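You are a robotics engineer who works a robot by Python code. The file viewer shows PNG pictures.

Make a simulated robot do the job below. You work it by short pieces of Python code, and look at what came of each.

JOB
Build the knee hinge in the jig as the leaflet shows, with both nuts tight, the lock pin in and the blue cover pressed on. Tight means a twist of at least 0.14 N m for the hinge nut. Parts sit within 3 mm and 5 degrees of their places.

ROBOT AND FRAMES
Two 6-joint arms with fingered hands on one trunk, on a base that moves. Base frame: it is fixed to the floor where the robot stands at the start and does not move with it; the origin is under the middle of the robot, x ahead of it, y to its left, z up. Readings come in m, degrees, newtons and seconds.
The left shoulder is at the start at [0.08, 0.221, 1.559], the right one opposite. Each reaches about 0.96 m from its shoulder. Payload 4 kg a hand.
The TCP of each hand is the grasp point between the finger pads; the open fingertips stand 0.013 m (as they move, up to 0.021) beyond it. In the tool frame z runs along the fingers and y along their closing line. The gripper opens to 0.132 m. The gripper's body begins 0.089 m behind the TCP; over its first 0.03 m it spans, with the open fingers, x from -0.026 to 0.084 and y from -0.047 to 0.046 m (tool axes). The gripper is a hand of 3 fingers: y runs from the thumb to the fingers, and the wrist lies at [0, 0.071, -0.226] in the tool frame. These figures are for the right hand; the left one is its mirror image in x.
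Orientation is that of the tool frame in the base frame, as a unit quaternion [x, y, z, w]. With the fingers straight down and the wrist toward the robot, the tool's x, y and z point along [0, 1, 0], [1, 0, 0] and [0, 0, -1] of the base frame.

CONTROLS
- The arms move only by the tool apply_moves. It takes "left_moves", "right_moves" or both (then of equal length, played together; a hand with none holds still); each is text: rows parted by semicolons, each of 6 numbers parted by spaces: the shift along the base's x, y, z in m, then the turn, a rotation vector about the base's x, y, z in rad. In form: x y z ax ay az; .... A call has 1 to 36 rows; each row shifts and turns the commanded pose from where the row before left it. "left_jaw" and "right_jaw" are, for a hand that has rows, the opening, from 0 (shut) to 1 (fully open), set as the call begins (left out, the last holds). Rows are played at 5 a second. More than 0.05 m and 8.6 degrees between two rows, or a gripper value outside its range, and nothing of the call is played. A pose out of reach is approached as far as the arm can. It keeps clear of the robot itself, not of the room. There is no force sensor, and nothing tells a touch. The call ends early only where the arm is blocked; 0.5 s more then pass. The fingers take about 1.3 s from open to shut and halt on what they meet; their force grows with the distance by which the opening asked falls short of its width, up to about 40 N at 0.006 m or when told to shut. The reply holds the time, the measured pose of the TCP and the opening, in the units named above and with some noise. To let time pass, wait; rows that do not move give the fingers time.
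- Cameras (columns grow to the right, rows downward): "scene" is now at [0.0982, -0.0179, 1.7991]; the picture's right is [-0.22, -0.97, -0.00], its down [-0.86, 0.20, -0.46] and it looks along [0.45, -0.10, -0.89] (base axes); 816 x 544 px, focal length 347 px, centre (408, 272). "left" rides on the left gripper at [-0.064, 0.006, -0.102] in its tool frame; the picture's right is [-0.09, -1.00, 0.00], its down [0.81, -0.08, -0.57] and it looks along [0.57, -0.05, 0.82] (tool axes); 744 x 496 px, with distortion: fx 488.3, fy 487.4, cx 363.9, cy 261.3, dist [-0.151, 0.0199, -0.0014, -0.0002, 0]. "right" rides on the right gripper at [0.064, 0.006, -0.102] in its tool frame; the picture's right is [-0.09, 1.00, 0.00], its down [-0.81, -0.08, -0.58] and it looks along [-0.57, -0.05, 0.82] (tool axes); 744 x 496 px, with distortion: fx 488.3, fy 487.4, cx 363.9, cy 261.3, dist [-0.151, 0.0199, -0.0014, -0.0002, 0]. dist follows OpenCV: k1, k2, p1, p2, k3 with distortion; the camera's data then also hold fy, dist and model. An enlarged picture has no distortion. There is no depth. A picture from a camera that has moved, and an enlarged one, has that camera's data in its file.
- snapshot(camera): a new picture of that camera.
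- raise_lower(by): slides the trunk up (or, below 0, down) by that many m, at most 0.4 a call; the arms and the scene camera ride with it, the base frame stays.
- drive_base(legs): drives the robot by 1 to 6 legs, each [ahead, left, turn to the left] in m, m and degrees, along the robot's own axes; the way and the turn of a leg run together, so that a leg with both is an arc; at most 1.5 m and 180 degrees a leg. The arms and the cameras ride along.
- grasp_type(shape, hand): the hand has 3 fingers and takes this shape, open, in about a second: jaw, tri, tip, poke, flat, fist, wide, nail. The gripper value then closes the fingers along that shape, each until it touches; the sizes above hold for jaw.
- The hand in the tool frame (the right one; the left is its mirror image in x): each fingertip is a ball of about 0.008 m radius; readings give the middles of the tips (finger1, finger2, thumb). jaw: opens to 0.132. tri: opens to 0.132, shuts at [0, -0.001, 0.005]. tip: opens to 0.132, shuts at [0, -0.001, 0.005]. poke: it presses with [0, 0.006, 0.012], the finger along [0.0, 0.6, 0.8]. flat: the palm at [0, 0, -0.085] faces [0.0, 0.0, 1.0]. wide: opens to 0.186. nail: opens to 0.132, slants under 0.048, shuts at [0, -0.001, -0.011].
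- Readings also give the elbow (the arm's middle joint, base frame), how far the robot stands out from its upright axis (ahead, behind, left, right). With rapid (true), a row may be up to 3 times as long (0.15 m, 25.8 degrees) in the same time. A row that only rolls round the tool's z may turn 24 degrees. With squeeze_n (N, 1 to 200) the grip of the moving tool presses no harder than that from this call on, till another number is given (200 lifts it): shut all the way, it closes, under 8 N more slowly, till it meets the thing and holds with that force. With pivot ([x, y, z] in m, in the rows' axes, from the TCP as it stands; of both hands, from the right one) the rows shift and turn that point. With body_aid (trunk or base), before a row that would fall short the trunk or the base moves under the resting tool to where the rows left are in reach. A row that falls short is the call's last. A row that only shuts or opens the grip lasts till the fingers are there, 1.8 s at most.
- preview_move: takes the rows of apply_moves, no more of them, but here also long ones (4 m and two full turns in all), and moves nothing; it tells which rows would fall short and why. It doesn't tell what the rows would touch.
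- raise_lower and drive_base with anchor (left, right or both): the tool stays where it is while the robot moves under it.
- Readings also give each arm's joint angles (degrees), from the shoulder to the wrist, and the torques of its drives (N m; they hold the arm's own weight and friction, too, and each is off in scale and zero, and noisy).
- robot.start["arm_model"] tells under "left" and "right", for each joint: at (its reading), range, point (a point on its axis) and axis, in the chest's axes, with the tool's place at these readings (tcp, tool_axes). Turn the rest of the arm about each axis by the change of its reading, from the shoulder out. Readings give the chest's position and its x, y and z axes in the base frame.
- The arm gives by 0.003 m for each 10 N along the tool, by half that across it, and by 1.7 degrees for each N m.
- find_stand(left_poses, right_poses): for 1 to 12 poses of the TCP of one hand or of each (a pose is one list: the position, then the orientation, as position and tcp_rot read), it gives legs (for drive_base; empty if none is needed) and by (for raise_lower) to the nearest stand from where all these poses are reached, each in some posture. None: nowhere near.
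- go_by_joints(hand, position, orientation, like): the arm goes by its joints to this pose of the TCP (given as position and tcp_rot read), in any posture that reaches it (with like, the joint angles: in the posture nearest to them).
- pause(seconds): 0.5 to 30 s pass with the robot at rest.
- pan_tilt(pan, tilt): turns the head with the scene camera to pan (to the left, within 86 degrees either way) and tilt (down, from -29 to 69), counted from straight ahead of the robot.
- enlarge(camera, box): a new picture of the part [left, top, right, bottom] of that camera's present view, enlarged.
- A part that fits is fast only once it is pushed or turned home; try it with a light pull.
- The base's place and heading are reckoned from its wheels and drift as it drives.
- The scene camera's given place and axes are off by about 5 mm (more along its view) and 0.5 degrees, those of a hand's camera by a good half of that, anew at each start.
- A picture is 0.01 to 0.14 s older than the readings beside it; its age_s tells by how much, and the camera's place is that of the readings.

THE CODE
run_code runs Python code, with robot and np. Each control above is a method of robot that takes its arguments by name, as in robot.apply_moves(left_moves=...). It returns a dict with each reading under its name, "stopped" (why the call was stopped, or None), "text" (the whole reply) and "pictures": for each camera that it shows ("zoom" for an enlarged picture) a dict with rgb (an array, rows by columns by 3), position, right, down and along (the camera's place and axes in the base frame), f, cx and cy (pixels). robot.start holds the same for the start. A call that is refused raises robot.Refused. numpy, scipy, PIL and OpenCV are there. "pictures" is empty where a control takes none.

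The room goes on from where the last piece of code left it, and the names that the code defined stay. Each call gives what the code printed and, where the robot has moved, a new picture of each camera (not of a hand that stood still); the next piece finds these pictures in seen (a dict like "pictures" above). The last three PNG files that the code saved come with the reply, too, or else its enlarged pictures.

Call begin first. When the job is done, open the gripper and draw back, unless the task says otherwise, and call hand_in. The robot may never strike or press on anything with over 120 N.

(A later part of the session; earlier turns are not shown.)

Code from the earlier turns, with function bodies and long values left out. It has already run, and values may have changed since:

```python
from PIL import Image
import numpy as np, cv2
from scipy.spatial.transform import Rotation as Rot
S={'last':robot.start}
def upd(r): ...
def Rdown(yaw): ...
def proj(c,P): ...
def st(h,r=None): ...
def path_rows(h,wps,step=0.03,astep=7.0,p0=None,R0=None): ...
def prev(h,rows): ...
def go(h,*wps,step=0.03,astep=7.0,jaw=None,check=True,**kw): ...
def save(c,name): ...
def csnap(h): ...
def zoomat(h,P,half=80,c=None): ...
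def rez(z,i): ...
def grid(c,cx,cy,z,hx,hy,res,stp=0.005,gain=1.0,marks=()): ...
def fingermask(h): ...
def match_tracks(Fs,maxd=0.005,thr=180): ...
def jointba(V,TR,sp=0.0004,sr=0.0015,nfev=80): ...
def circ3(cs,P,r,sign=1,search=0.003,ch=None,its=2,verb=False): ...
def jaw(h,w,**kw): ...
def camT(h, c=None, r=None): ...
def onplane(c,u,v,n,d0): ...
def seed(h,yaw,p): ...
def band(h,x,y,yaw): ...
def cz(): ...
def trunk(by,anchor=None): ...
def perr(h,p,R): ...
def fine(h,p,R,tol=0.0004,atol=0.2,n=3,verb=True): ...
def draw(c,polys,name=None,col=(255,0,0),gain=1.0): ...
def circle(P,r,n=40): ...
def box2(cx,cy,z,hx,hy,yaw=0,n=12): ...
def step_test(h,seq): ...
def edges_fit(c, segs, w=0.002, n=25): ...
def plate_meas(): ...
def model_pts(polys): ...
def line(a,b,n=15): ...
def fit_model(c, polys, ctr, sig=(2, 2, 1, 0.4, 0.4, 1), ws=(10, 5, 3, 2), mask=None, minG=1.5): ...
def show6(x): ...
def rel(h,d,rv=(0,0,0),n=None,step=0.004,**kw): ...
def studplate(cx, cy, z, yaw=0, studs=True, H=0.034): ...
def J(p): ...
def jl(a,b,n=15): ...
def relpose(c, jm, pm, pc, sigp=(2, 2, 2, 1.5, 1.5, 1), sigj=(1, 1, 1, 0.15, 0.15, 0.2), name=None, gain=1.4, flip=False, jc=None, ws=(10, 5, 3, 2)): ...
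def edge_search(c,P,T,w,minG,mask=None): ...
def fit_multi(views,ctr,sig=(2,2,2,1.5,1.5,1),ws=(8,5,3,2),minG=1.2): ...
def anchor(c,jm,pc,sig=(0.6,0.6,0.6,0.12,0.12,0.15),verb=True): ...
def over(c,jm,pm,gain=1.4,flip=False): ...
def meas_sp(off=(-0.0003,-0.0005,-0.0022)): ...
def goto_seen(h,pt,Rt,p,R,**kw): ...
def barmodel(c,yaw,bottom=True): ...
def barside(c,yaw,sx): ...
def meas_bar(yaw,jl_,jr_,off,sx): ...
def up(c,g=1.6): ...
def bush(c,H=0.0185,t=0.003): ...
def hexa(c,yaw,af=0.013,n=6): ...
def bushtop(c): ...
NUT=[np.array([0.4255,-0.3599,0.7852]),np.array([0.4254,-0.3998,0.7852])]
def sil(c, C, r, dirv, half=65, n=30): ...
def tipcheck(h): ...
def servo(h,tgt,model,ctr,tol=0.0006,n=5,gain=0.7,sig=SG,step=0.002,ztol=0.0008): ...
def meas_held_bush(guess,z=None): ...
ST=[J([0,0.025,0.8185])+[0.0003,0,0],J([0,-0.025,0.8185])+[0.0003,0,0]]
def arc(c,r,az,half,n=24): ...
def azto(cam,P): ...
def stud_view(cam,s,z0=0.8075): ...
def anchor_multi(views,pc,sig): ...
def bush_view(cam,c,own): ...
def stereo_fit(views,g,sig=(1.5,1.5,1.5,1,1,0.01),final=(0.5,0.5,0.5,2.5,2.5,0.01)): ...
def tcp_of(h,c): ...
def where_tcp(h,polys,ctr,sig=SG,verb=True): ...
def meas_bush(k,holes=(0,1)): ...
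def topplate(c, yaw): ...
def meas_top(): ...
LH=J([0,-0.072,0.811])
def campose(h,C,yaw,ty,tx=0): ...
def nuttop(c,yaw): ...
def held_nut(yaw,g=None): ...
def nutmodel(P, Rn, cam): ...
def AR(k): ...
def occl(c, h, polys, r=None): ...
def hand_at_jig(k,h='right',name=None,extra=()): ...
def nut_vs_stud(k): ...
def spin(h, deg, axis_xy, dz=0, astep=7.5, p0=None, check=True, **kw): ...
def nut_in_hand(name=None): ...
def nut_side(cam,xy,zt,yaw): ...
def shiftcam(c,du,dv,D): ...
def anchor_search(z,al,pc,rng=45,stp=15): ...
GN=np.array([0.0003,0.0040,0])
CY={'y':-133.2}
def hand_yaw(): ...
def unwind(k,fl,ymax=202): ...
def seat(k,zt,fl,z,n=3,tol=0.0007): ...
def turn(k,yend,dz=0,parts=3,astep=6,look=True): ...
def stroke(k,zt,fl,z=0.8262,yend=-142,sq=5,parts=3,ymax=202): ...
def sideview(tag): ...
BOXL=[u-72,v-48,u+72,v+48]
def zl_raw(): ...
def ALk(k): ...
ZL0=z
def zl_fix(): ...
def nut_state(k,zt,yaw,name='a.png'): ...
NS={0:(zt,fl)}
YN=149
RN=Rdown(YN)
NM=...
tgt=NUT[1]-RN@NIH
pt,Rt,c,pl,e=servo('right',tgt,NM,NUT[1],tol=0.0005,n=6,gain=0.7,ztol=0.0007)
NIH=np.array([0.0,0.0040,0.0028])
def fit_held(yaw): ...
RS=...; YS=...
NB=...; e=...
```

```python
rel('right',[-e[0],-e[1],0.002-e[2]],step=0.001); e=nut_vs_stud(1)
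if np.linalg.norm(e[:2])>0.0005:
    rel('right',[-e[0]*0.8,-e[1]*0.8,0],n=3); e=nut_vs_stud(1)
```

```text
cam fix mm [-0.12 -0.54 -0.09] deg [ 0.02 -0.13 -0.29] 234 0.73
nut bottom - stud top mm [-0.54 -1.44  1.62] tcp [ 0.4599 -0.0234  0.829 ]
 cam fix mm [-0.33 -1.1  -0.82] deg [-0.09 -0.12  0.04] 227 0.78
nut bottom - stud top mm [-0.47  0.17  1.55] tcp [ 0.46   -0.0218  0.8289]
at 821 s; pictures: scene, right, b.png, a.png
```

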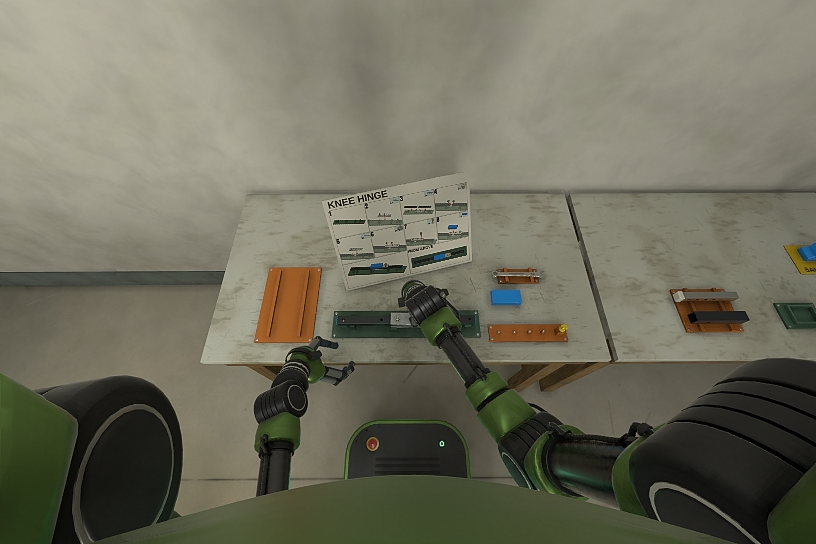

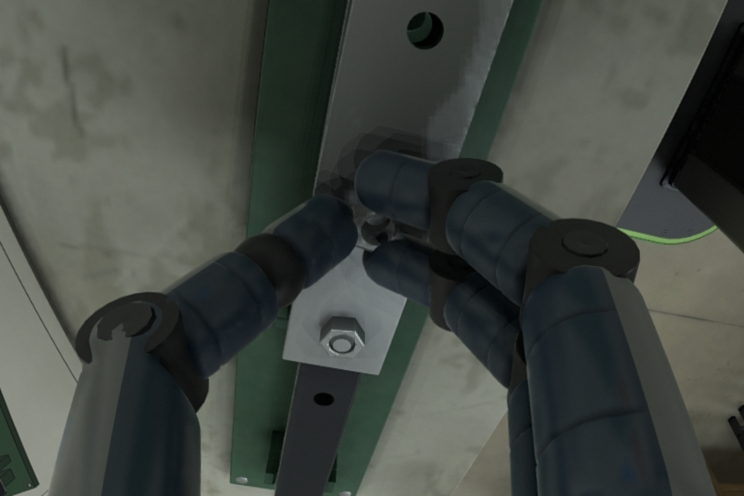

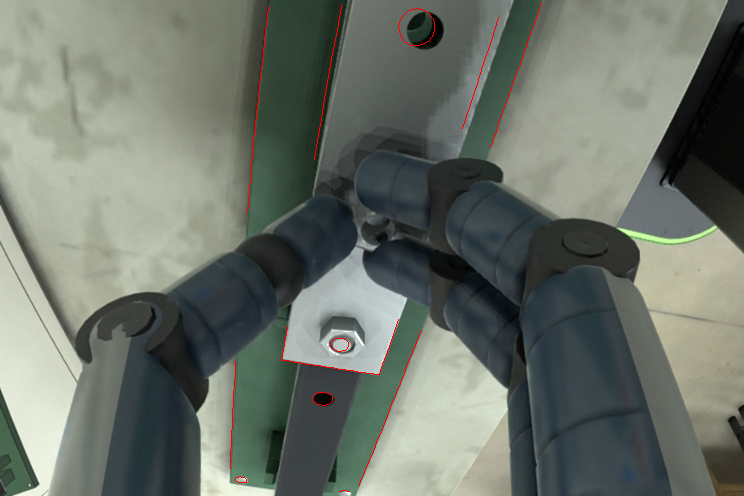

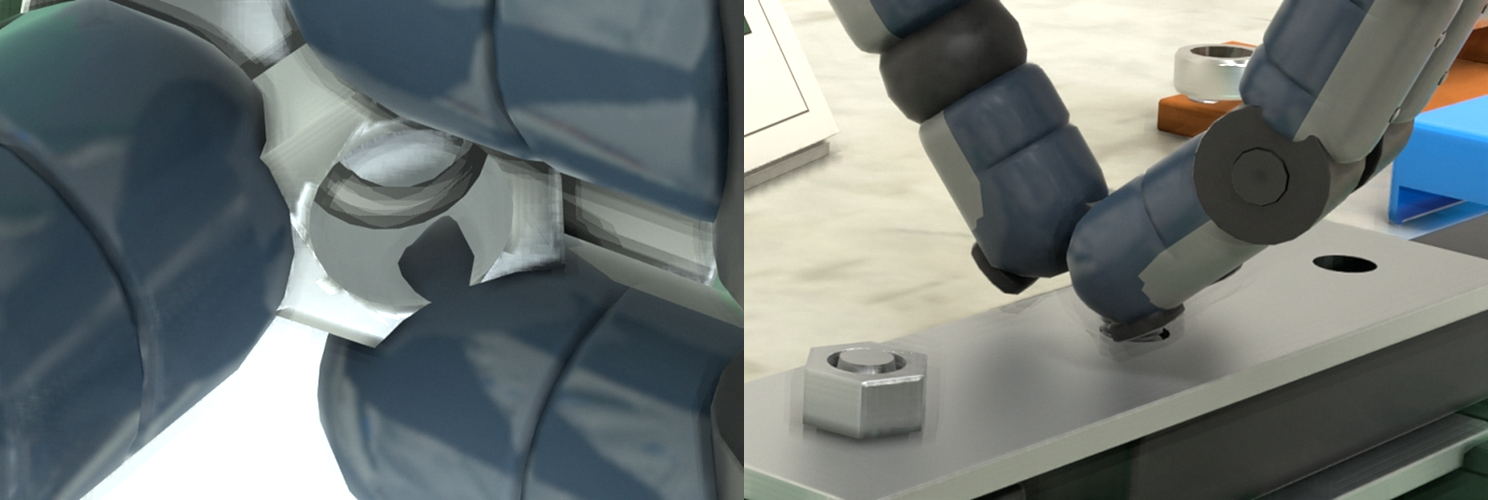

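```python
rel('right',[0.0002,0,-0.0034],n=6); e=nut_vs_stud(1); print(S['last']['right_fingertips'],S['last']['right_joint torques'])
```

```text
cam fix mm [-0.46 -0.14 -0.23] deg [ 0.03 -0.18 -0.29] 234 0.73
nut bottom - stud top mm [ 0.24  0.28 -1.61] tcp [ 0.4607 -0.0217  0.8258]
[[0.0121, 0.0073, 0.0048], [-0.0115, 0.0074, 0.005], [0.0005, -0.0108, 0.0047]] [-0.02, 6.06, -0.53, 8.34, 0.05, 0.02, -0.02]
at 822 s; pictures: scene, right, b.png, a.png
```

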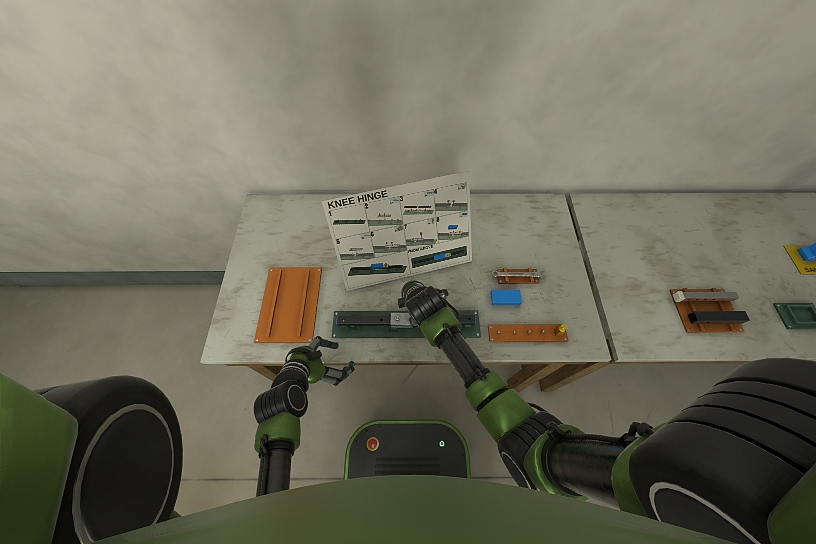

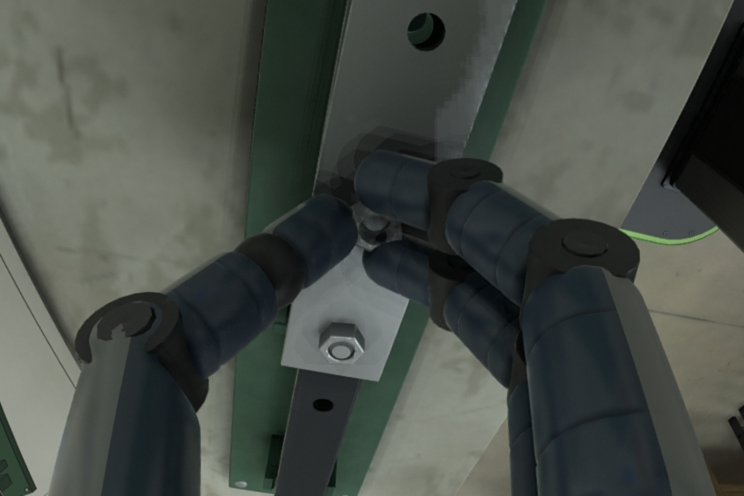

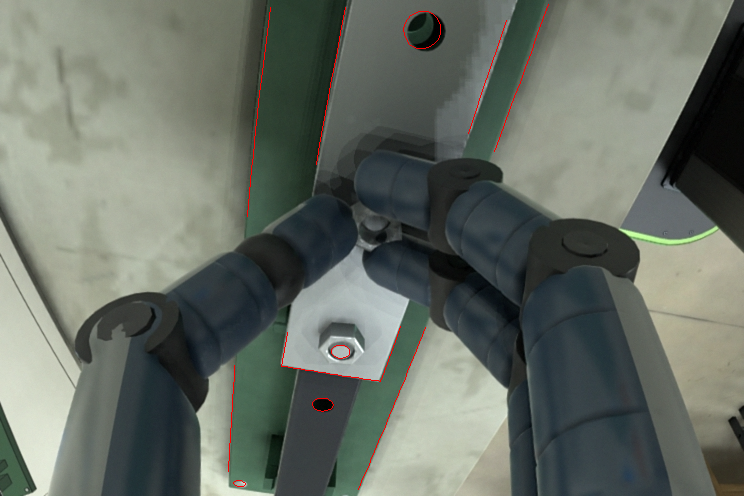

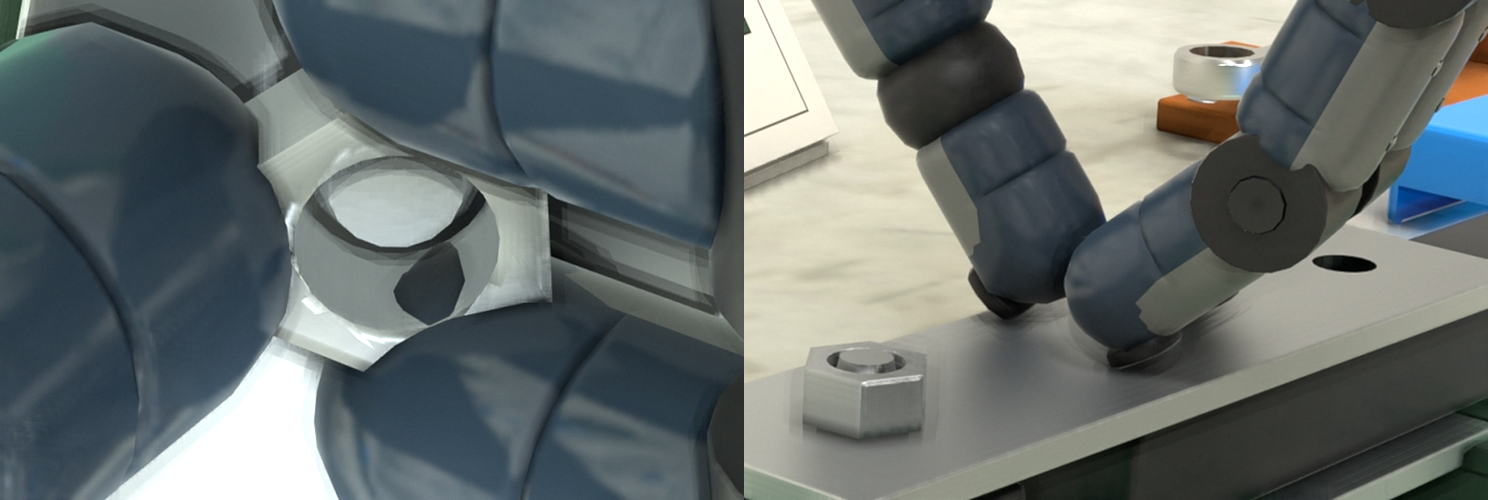

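```python
turn(1,-142,dz=0.0,parts=4,astep=5)
if S['ok']:
    jaw('right',0.02); rel('right',[0,0,0.014],step=0.004); zt,fl=nut_state(1,0.8222,-142)
```

```text
yaw 112 z 0.8253 0.0006 [[0.0121, 0.0073, 0.0048], [-0.0119, 0.0077, 0.0053], [0.0004, -0.0092, 0.004]] [-1.04, 11.83, -0.43, 7.69, -0.12, -0.18, 0.15]
  yaw 27 z 0.8249 0.0007 [[0.0121, 0.0073, 0.0048], [-0.0116, 0.0085, 0.0052], [0.0004, -0.0092, 0.004]] [-0.31, 14.27, -0.23, 6.71, -0.08, -0.55, 0.08]
  yaw -57 z 0.8257 0.0007 [[0.0121, 0.0073, 0.0048], [-0.0122, 0.0071, 0.0047], [0.0004, -0.0092, 0.004]] [0.14, 9.5, -0.52, 6.61, 0.12, -0.75, 0.25]
  yaw -142 z 0.8254 0.0007 [[0.0121, 0.0073, 0.0048], [-0.0122, 0.0071, 0.0047], [-0.0004, -0.01, 0.0041]] [0.22, 7.75, -0.34, 8.19, -0.14, 0.28, -0.08]
(1, 0, 0.99) nut top z 0.8221 gap mm 4.64 flats at 44.2 score 0.94
at 844 s; pictures: scene, right, c.png, a.png
```

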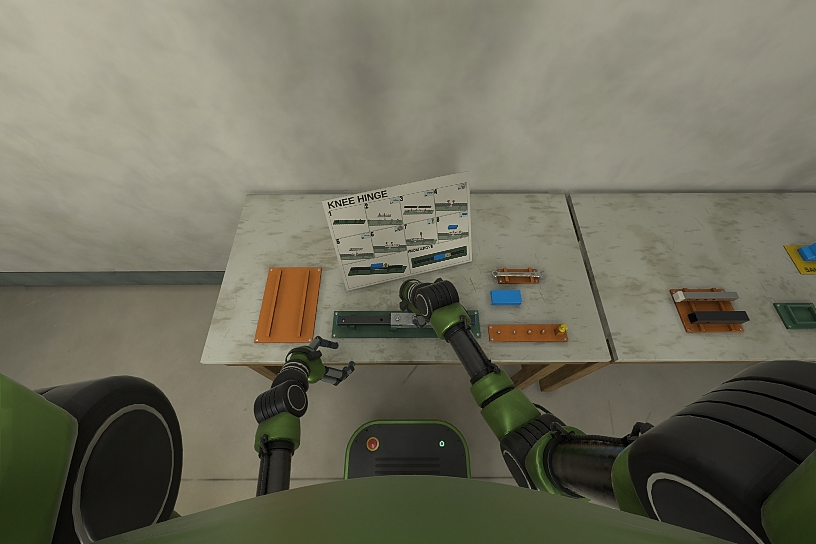

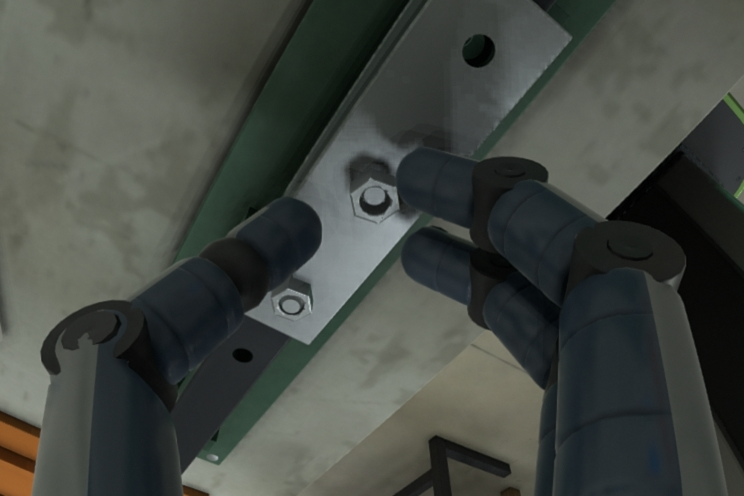

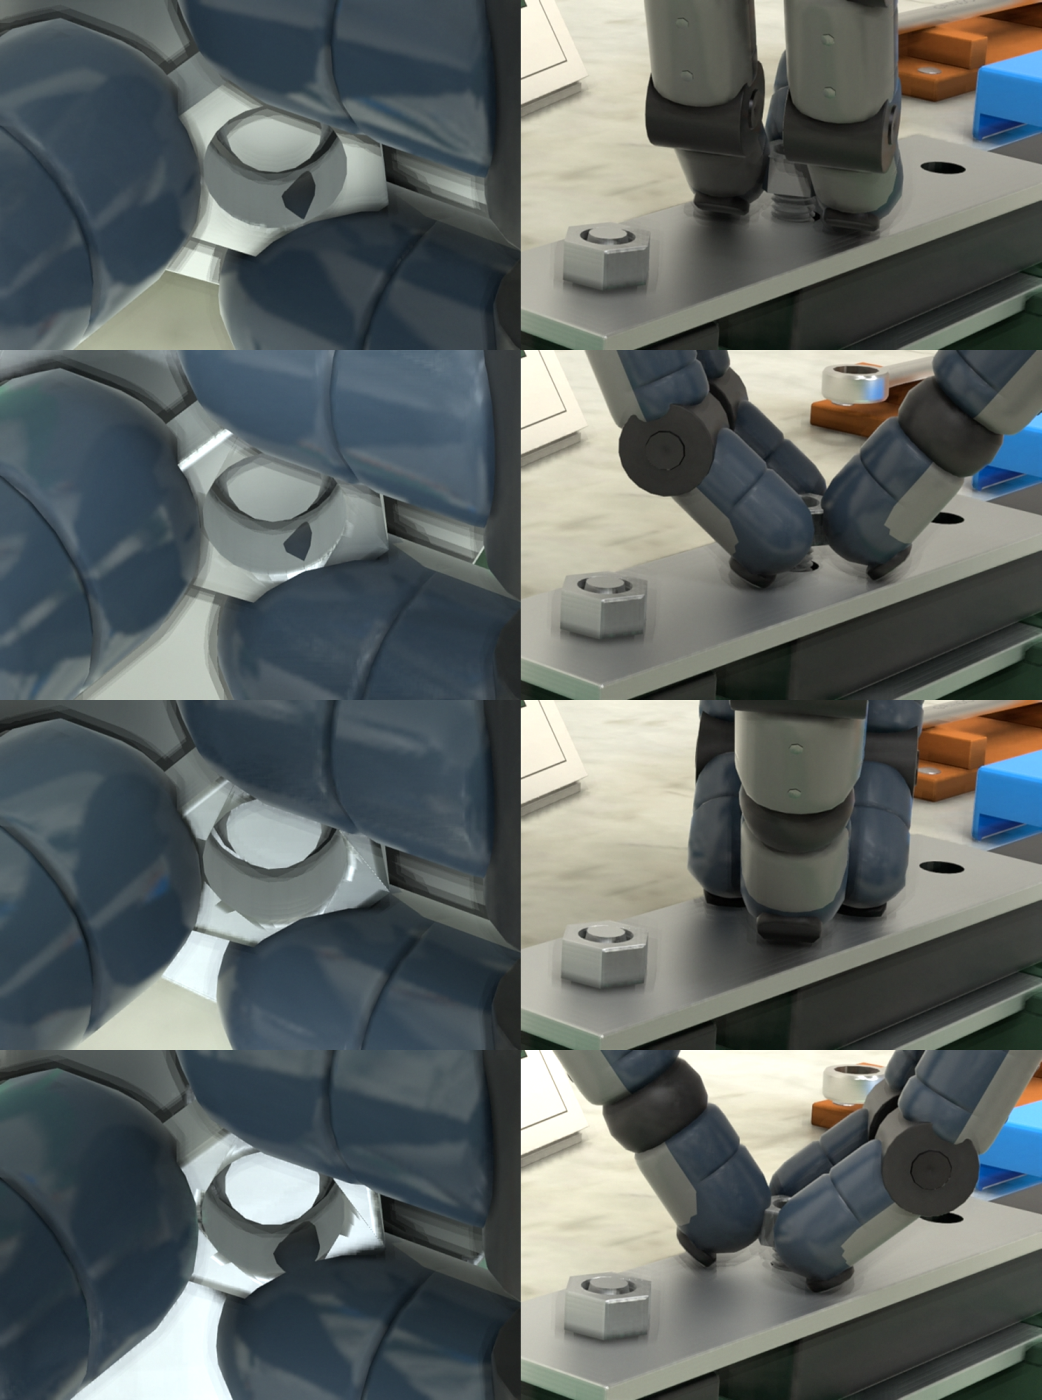

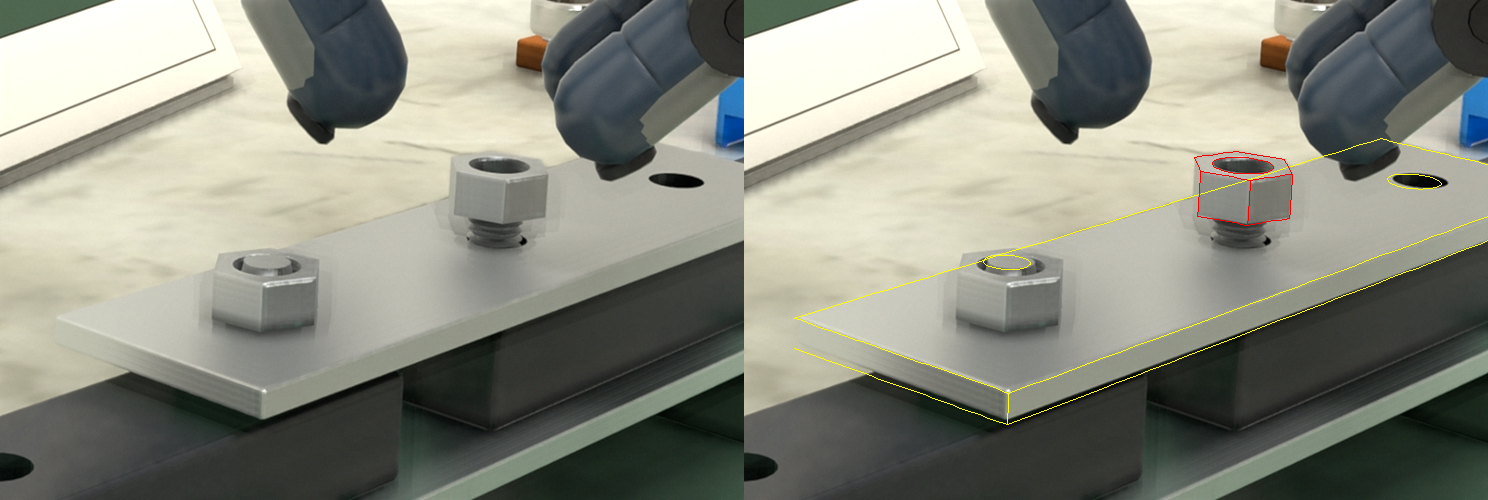

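```python
for i in range(2):
    zt,fl=stroke(1,zt,fl,z=0.8263,yend=-150 if i==0 else -150,ymax=205)
    if not S['ok']: break
st('right')
```

```text
NOT MOVED 0 right hand would fall short: row 21 (row 21: joint 5 at its end (1 is at the shoulder); short by 0.003 m and 8.0 degrees; another posture of the arm reaches the last pose; with body_aid the robot looks for a place from which the rows are in reach)
right fingertips at the last pose, as now bent (base frame): [[0.571, -0.182, 0.834], [0.587, -0.164, 0.834], [0.604, -0.199, 0.835]]
right p [ 0.4586 -0.0229  0.8394] yaw -141.6 z [ 0.002  0.001 -1.   ] w 0.0203 q [-25.8, -2.4, 0.0, 85.8, 11.8, -44.5, 161.7] t 843.6
at 844 s; pictures: scene
```

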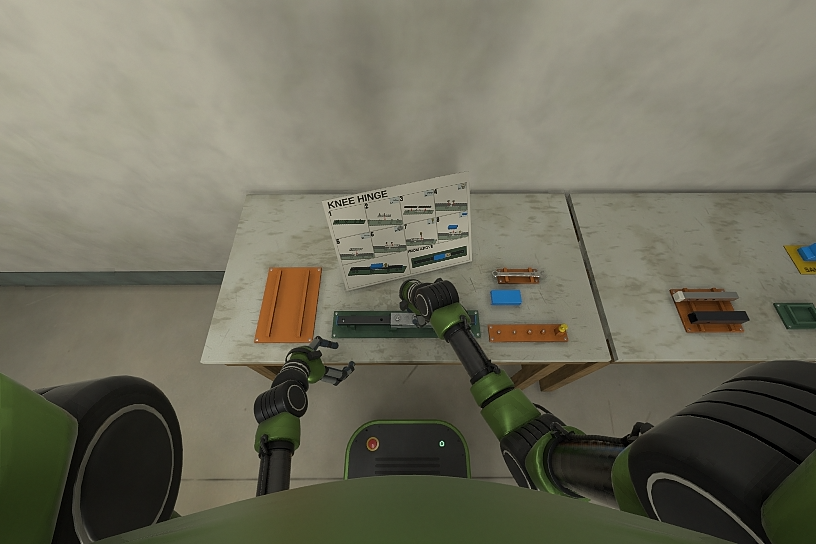

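```python
print([ (y,band('right',0.456,-0.023,y)) for y in (0,20,30,40)],cz())
trunk(0.016,'both'); print(cz()); st('right'); st('left')
def reanchor(k):
    global ZL0,BOXL
    upd(robot.pause(seconds=0.5)); c=csnap('left'); u,v=proj(c,ST[0]*0.5+ST[1]*0.5-[0,0,0.002]); BOXL=[u-72,v-48,u+72,v+48]
    z=zl_raw(); z,inf=anchor_search(z,ALk(k),ST[k],rng=28); print(inf); ZL0=z
reanchor(1); zt,fl=nut_state(1,zt,fl)
```

```text
[(0, (np.float64(0.68), np.float64(0.75))), (20, (np.float64(0.69), np.float64(0.74))), (30, (np.float64(0.69), np.float64(0.74))), (40, (np.float64(0.69), np.float64(0.75)))] 1.5176
1.5355
right p [ 0.4587 -0.0228  0.8391] yaw -141.6 z [ 0.002 -0.001 -1.   ] w 0.0203 q [-25.8, -1.6, 0.0, 82.0, 12.4, -41.6, 160.8] t 844.5
left p [0.3323 0.168  0.873 ] yaw -144.8 z [ 0.358 -0.497 -0.79 ] w 0.0496 q [10.3, -36.5, 0.0, 105.1, 29.0, -18.3, -164.3] t 844.5
(np.int64(-21), np.int64(2), 0.74)
(0, 0, 1.0) nut top z 0.8220 gap mm 4.48 flats at 43.2 score 0.92
at 845 s; pictures: scene, a.png
```

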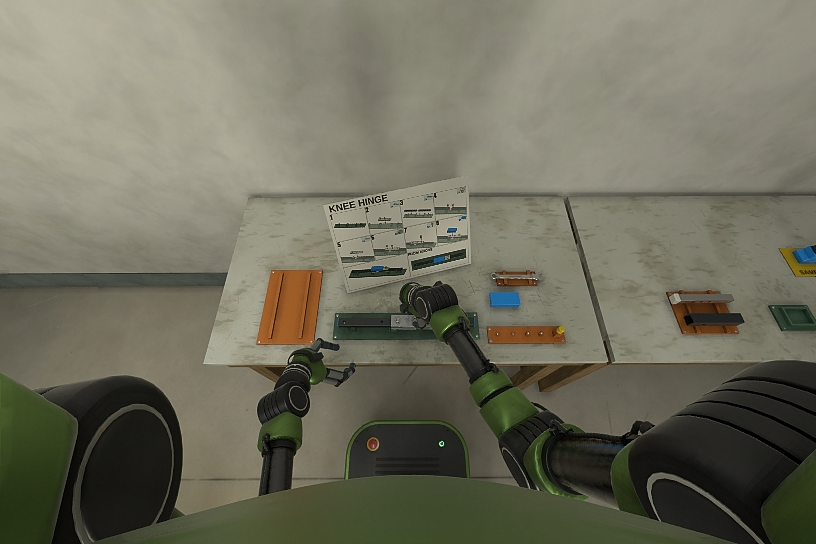

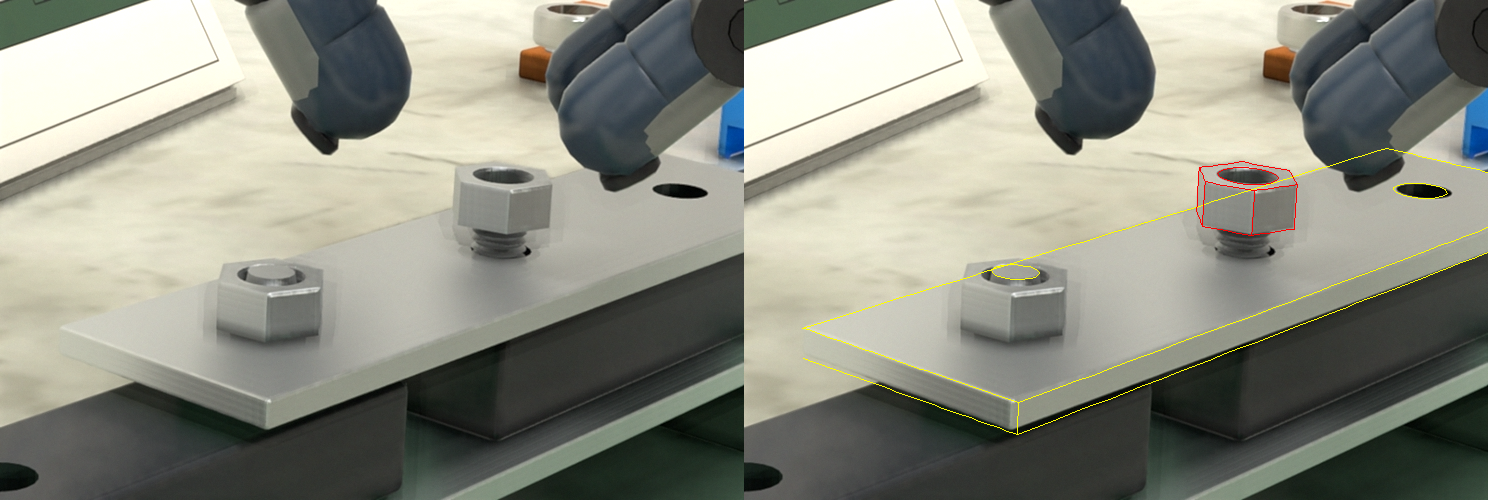

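```python
for i in range(2):
    zt,fl=stroke(1,zt,fl,z=0.8263,yend=-150,ymax=202)
    if not S['ok']: break
st('right')
```

```text
NOT MOVED 0 right hand would fall short: row 2, 3, 4, 5, 6, 7 (row 2: joint 6 at its end (1 is at the shoulder); short by 0.002 m and 9.0 degrees; another posture of the arm reaches the last pose; with body_aid the robot looks for a place from which the rows are in reach)
right fingertips at the last pose, as now bent (base frame): [[0.571, -0.183, 0.834], [0.585, -0.164, 0.834], [0.606, -0.196, 0.835]]
right p [ 0.4586 -0.0229  0.8393] yaw -141.6 z [ 0.002  0.001 -1.   ] w 0.0203 q [-25.8, -1.7, 0.0, 82.1, 12.4, -41.6, 160.8] t 845.5
at 845 s; pictures: scene
```

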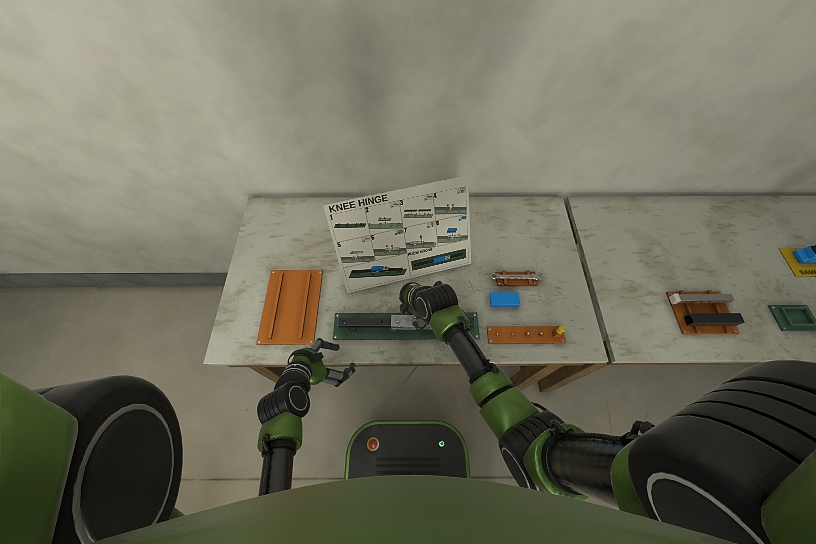

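```python
CY['y']=-142
def unwind(k,fl,ymax=202):
    y0=hand_yaw(); y1=fl+60*np.floor((ymax-fl)/60); p,R=tcp_of('right',csnap('right'))
    spin('right',y1-y0,(p+R@GN)[:2],p0=p,astep=8.4)
    if S['ok']: CY['y']=y1
    return y1
for i in range(2):
    zt,fl=stroke(1,zt,fl,z=0.8263,yend=-148,ymax=202)
    if not S['ok']: break
st('right')
```

```text
cam fix mm [-1.03 -0.05 -0.56] deg [ 0.1  -0.21 -0.18] 278 0.76
  seat err [ -0.96  -0.23 -13.74] tilt [0.002 0.002]
 cam fix mm [-0.5  -0.59  0.06] deg [ 0.08 -0.21 -0.18] 271 0.79
  seat err [-0.1  -0.03  0.2 ] tilt [0.001 0.001]
0.0022 [[0.0123, 0.0091, 0.0049], [-0.0117, 0.0082, 0.0061], [0.0003, -0.0099, 0.0034]]
  yaw 60 z 0.8262 0.0023 [[0.0123, 0.0091, 0.0049], [-0.0121, 0.0101, 0.0049], [0.0004, -0.0088, 0.004]] [0.28, 14.45, -0.52, 6.82, -0.59, -0.85, 0.14]
  yaw -44 z 0.8255 0.0032 [[0.012, 0.0091, 0.0055], [-0.0121, 0.0092, 0.0052], [0.0002, -0.0092, 0.0031]] [-1.0, 11.99, -0.43, 6.91, 0.52, -1.0, 0.24]
  yaw -148 z 0.8265 0.0032 [[0.0127, 0.0086, 0.0056], [-0.0117, 0.0089, 0.0052], [0.0002, -0.0092, 0.0031]] [-0.81, 8.33, -0.62, 8.62, 0.25, 0.16, 0.12]
(-1, 0, 1.0) nut top z 0.8209 gap mm 3.40 flats at 35.9 score 0.97
 cam fix mm [-0.73 -1.12 -0.6 ] deg [ 0.1  -0.22 -0.29] 258 0.78
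  seat err [ -0.6    0.04 -13.05] tilt [-0.    -0.002]
 cam fix mm [-1.35 -0.97 -0.85] deg [ 0.07 -0.2  -0.16] 284 0.84
  seat err [ 0.64  1.04 -0.12] tilt [-0.001 -0.002]
 cam fix mm [-0.    0.55 -0.48] deg [ 0.16 -0.24 -0.24] 281 0.84
  seat err [ 0.18 -0.33 -0.01] tilt [-0.    -0.002]
0.0031 [[0.0113, 0.0094, 0.0047], [-0.0121, 0.0073, 0.0062], [0.0002, -0.0103, 0.0046]]
  yaw 55 z 0.8268 0.0033 [[0.0113, 0.0094, 0.0047], [-0.0118, 0.0102, 0.006], [0.0, -0.0087, 0.003]] [-0.72, 13.49, -0.63, 5.89, 0.03, -1.31, -0.04]
  yaw -47 z 0.8256 0.0033 [[0.0113, 0.0094, 0.0047], [-0.0116, 0.0088, 0.0061], [0.0, -0.0087, 0.003]] [-1.41, 11.37, -0.51, 6.83, 0.62, -0.89, 0.16]
  yaw -148 z 0.8261 0.0033 [[0.0115, 0.0073, 0.0045], [-0.0123, 0.0085, 0.0054], [0.0, -0.0087, 0.003]] [-1.32, 8.41, -0.41, 7.75, 0.5, 0.29, 0.16]
(1, -1, 1.0) nut top z 0.8200 gap mm 2.49 flats at 37.0 score 0.97
right p [ 0.4581 -0.0209  0.8396] yaw -147.9 z [ 0.004  0.001 -1.   ] w 0.0202 q [-27.2, -2.1, 0.0, 82.6, 5.1, -40.4, 172.1] t 909.1
at 909 s; pictures: scene, right, b.png, c.png, a.png
```

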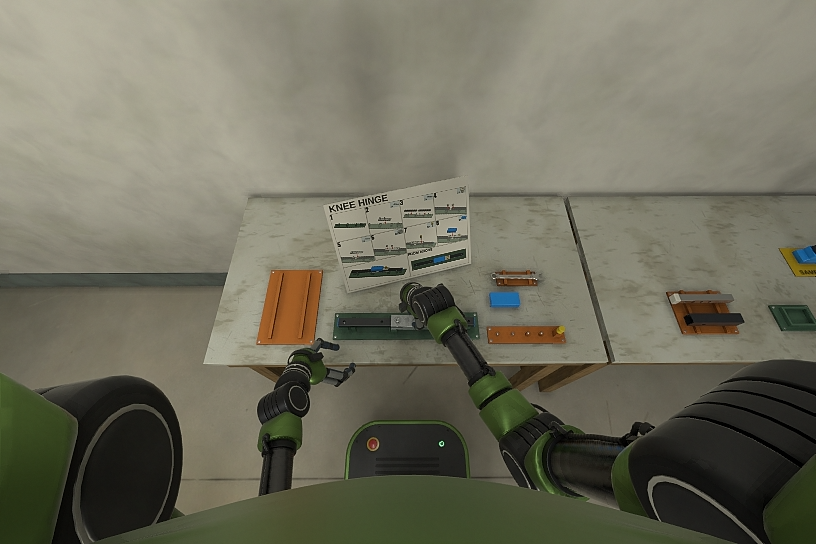

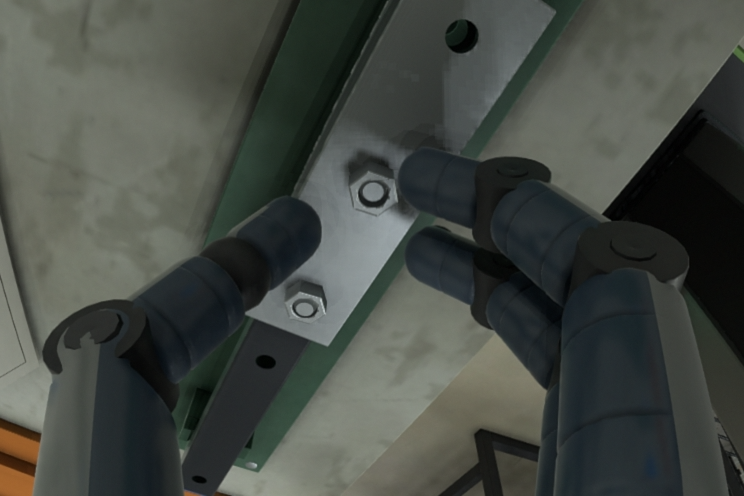

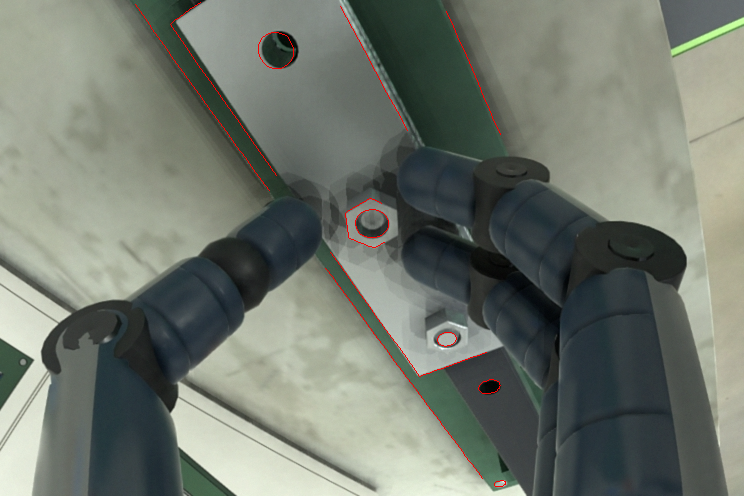

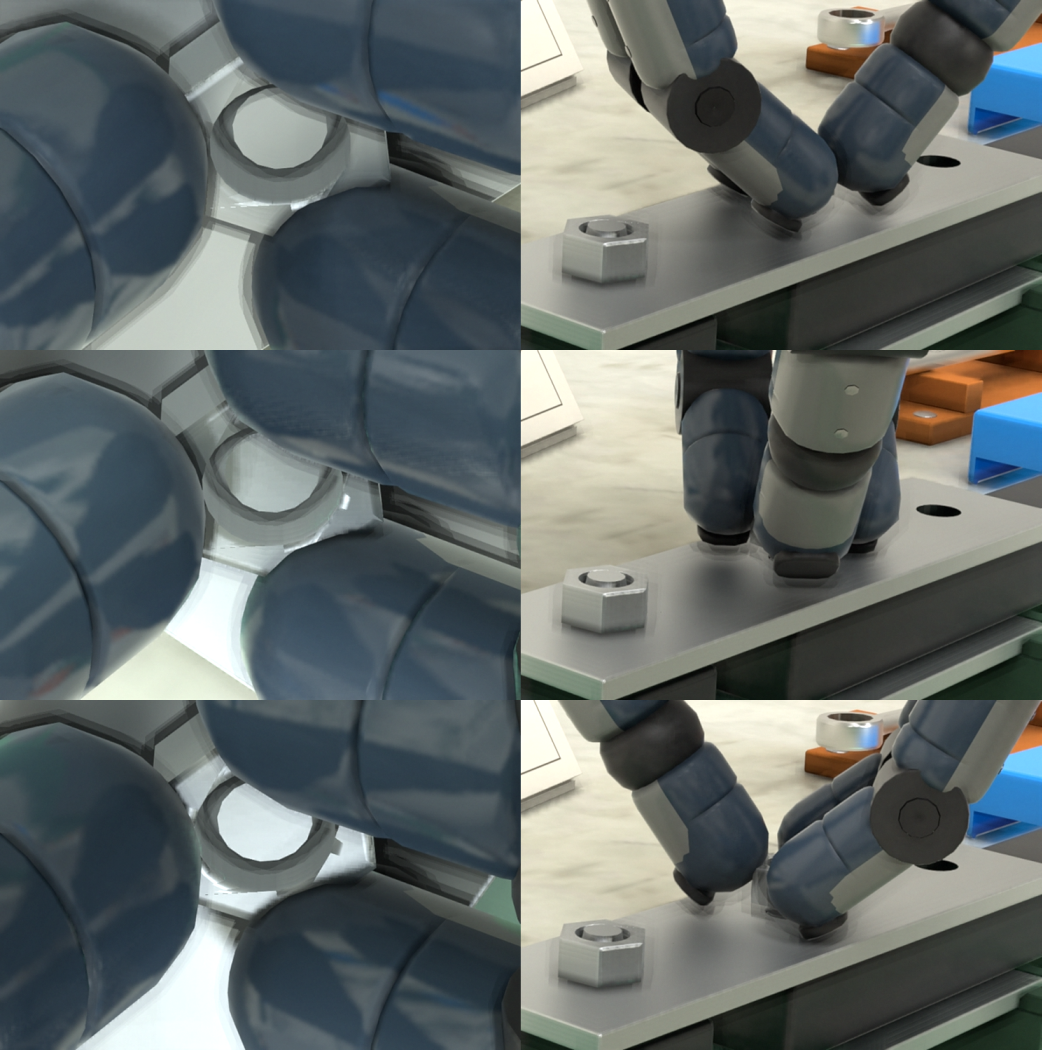

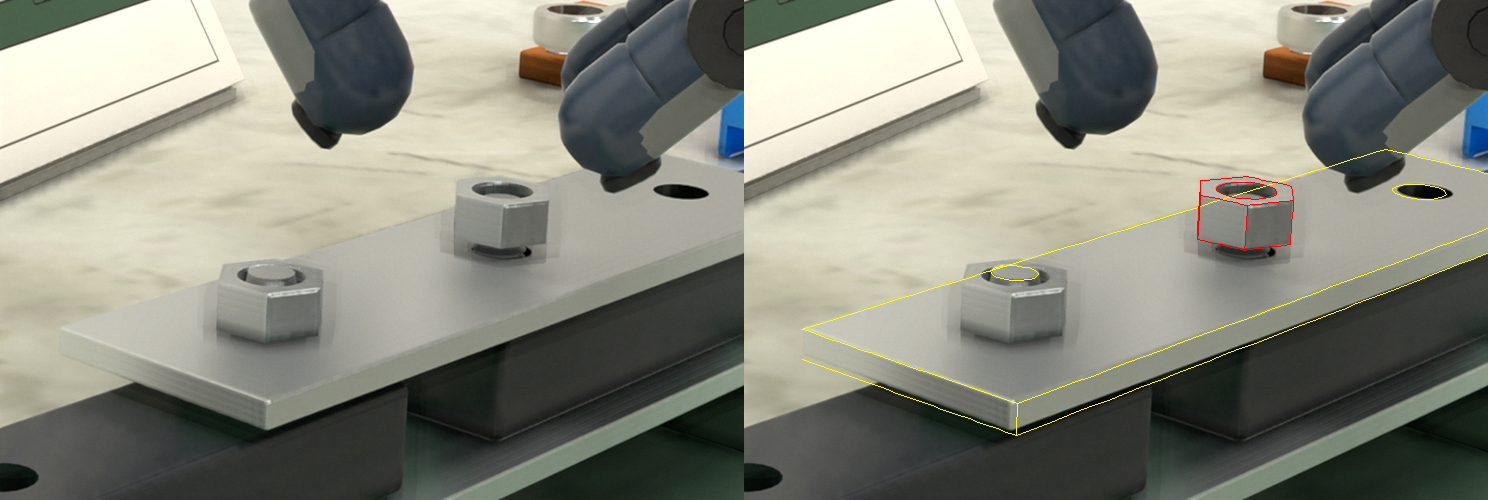

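```python
for i in range(2):
    zt,fl=stroke(1,zt,fl,z=0.8263,yend=-148 if i==0 else -140,ymax=202)
    if not S['ok']: break
st('right'); NS[1]=(zt,fl)
```

```text
cam fix mm [-0.95  0.57 -0.97] deg [ 0.07 -0.21 -0.19] 268 0.76
  seat err [ -0.03   0.31 -13.67] tilt [-0.007 -0.005]
 cam fix mm [-1.7  -1.53 -1.29] deg [-0.03 -0.21 -0.21] 285 0.82
  seat err [ 0.08 -0.54 -0.84] tilt [0.002 0.002]
 cam fix mm [-0.28 -0.41  0.08] deg [ 0.1  -0.19 -0.2 ] 275 0.82
  seat err [-0.33 -0.2   0.2 ] tilt [0.001 0.002]
0.0021 [[0.0122, 0.0083, 0.0048], [-0.0117, 0.009, 0.005], [0.0002, -0.0101, 0.004]]
  yaw 55 z 0.8265 0.0011 [[0.0113, 0.0083, 0.0052], [-0.0119, 0.0091, 0.0066], [0.0001, -0.0088, 0.003]] [-0.01, 11.84, -0.24, 5.06, -0.18, -1.36, 0.02]
  yaw -46 z 0.8255 0.0016 [[0.0113, 0.0083, 0.0052], [-0.0119, 0.0077, 0.0052], [0.0001, -0.0088, 0.003]] [-1.64, 8.44, -0.75, 4.89, 0.58, -1.15, 0.33]
  yaw -148 z 0.8272 0.0028 [[0.0119, 0.0072, 0.0049], [-0.0124, 0.0064, 0.0054], [-0.0007, -0.0077, 0.0015]] [-1.1, 5.33, -0.55, 6.45, 0.29, -0.02, 0.17]
(1, -1, 1.0) nut top z 0.8190 gap mm 1.46 flats at 40.0 score 0.94
 cam fix mm [-1.12 -0.36  0.18] deg [ 0.07 -0.24 -0.21] 269 0.76
  seat err [ -0.56  -0.11 -13.02] tilt [0.001 0.002]
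 cam fix mm [-1.09 -0.81 -0.27] deg [ 0.06 -0.23 -0.13] 278 0.81
  seat err [ 0.38 -0.09 -0.29] tilt [0.001 0.002]
0.0003 [[0.011, 0.0071, 0.0053], [-0.0113, 0.0068, 0.005], [0.0003, -0.0089, 0.0046]]
  yaw 60 z 0.8282 0.0001 [[0.0117, 0.0059, 0.0035], [-0.0113, 0.0068, 0.005], [-0.0001, -0.0045, 0.0019]] [-1.03, 9.77, -0.5, 4.15, 0.34, -0.78, -0.12]
  yaw -40 z 0.8273 0.0001 [[0.0117, 0.0059, 0.0035], [-0.0113, 0.0068, 0.005], [-0.0001, -0.0045, 0.0019]] [-0.31, 8.87, -0.41, 4.93, 0.19, -0.54, 0.14]
  yaw -140 z 0.8274 0.0001 [[0.0117, 0.0059, 0.0035], [-0.0115, 0.0059, 0.0049], [-0.0001, -0.0045, 0.0019]] [-1.04, 5.99, -0.36, 6.7, 0.26, -0.04, 0.09]
(1, -1, 1.0) nut top z 0.8179 gap mm 0.38 flats at 52.0 score 0.87
right p [ 0.4574 -0.0217  0.8401] yaw -139.9 z [-0.004  0.007 -1.   ] w 0.0209 q [-25.4, -1.8, 0.0, 82.4, 14.9, -42.4, 157.6] t 970.4
at 970 s; pictures: scene, right, b.png, c.png, a.png
```

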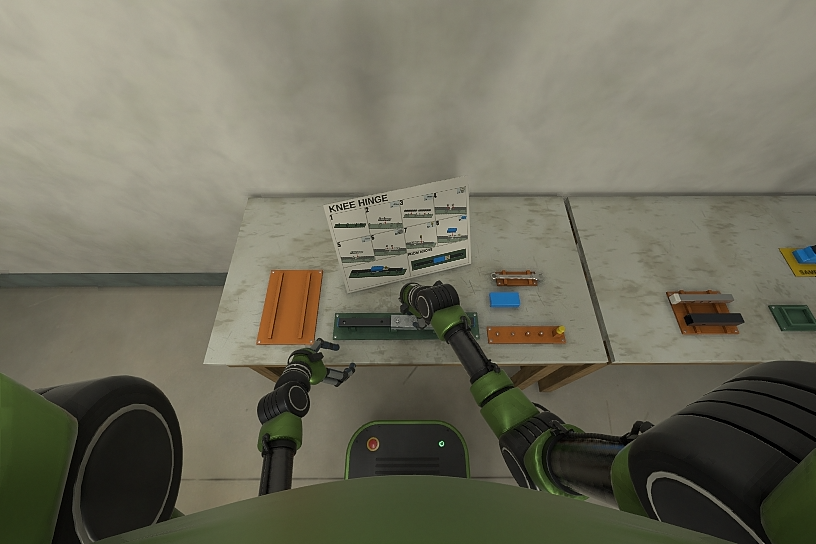

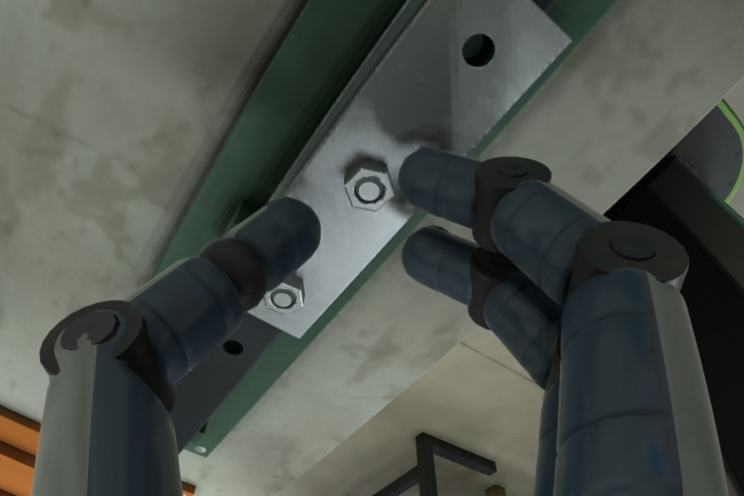

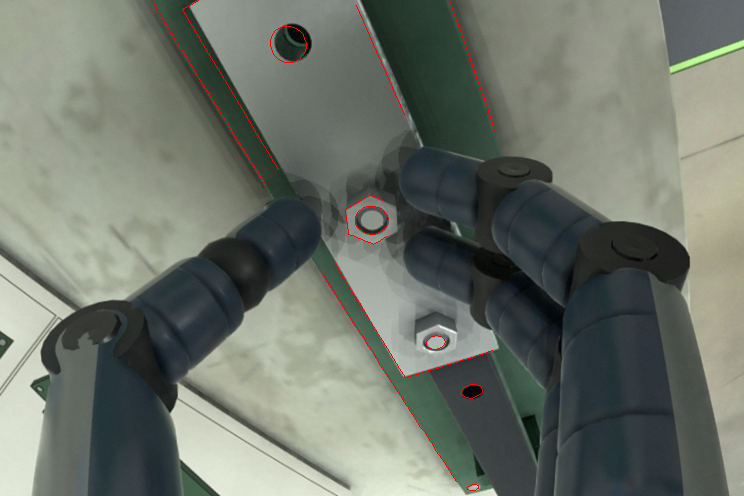

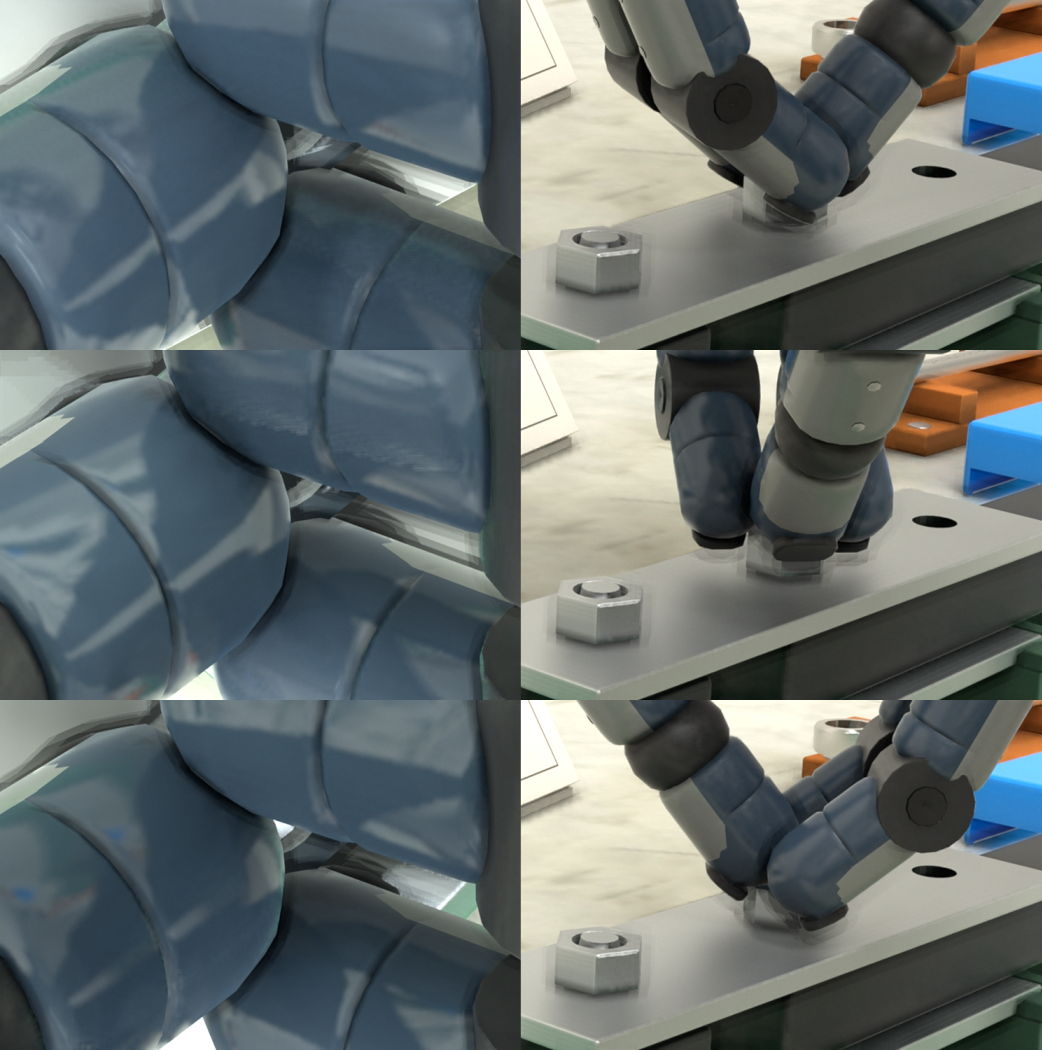

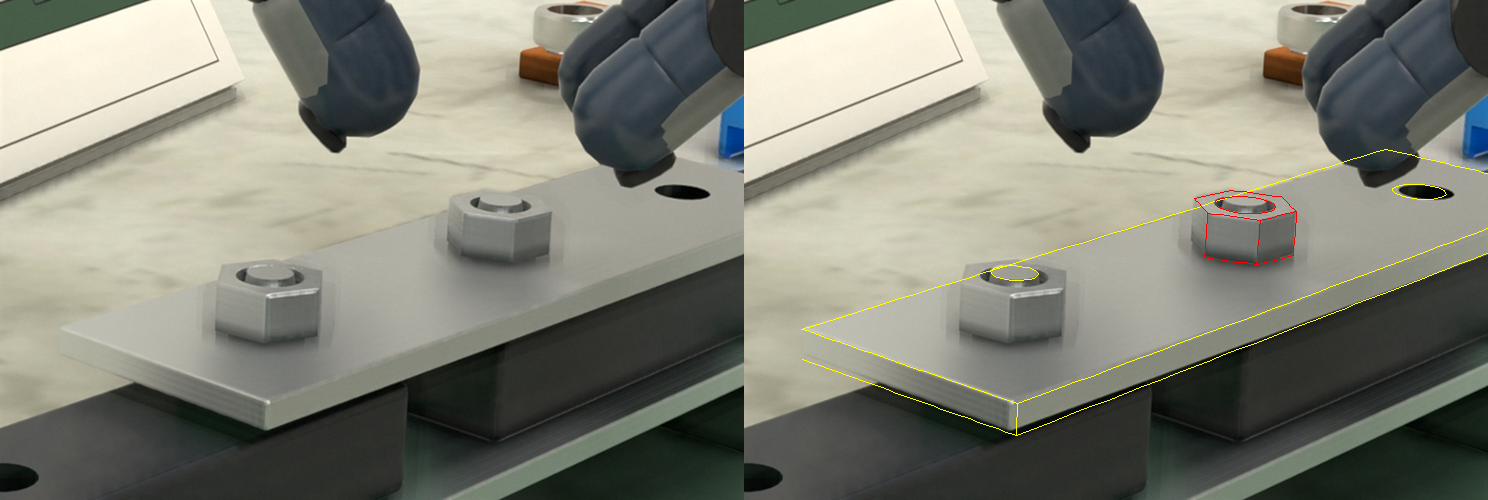

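```python
rel('right',[0,0,0.02],step=0.007)
P_,R_=campose('right',LH+[0,0,0.17],-135,18); print(P_,R_[:,2])
go('right',(P_,R_)); st('right'); CY['y']=-135
upd(robot.pause(seconds=0.5)); c=csnap('right'); print(c['position']-LH)
z=zoomat('right',LH,62,c); save(draw(z,[],gain=2.0),'a.png')
```

```text
[ 0.44   -0.0433  0.8628] [ 0.2185 -0.2185 -0.9511]
right p [ 0.4414 -0.0432  0.8647] yaw -134.9 z [ 0.217 -0.219 -0.951] w 0.0209 q [-34.1, -8.6, 0.0, 91.6, -9.3, -40.6, 166.8] t 972.5
[0.0021 0.0023 0.1698]
at 973 s; pictures: scene, right, a.png
```

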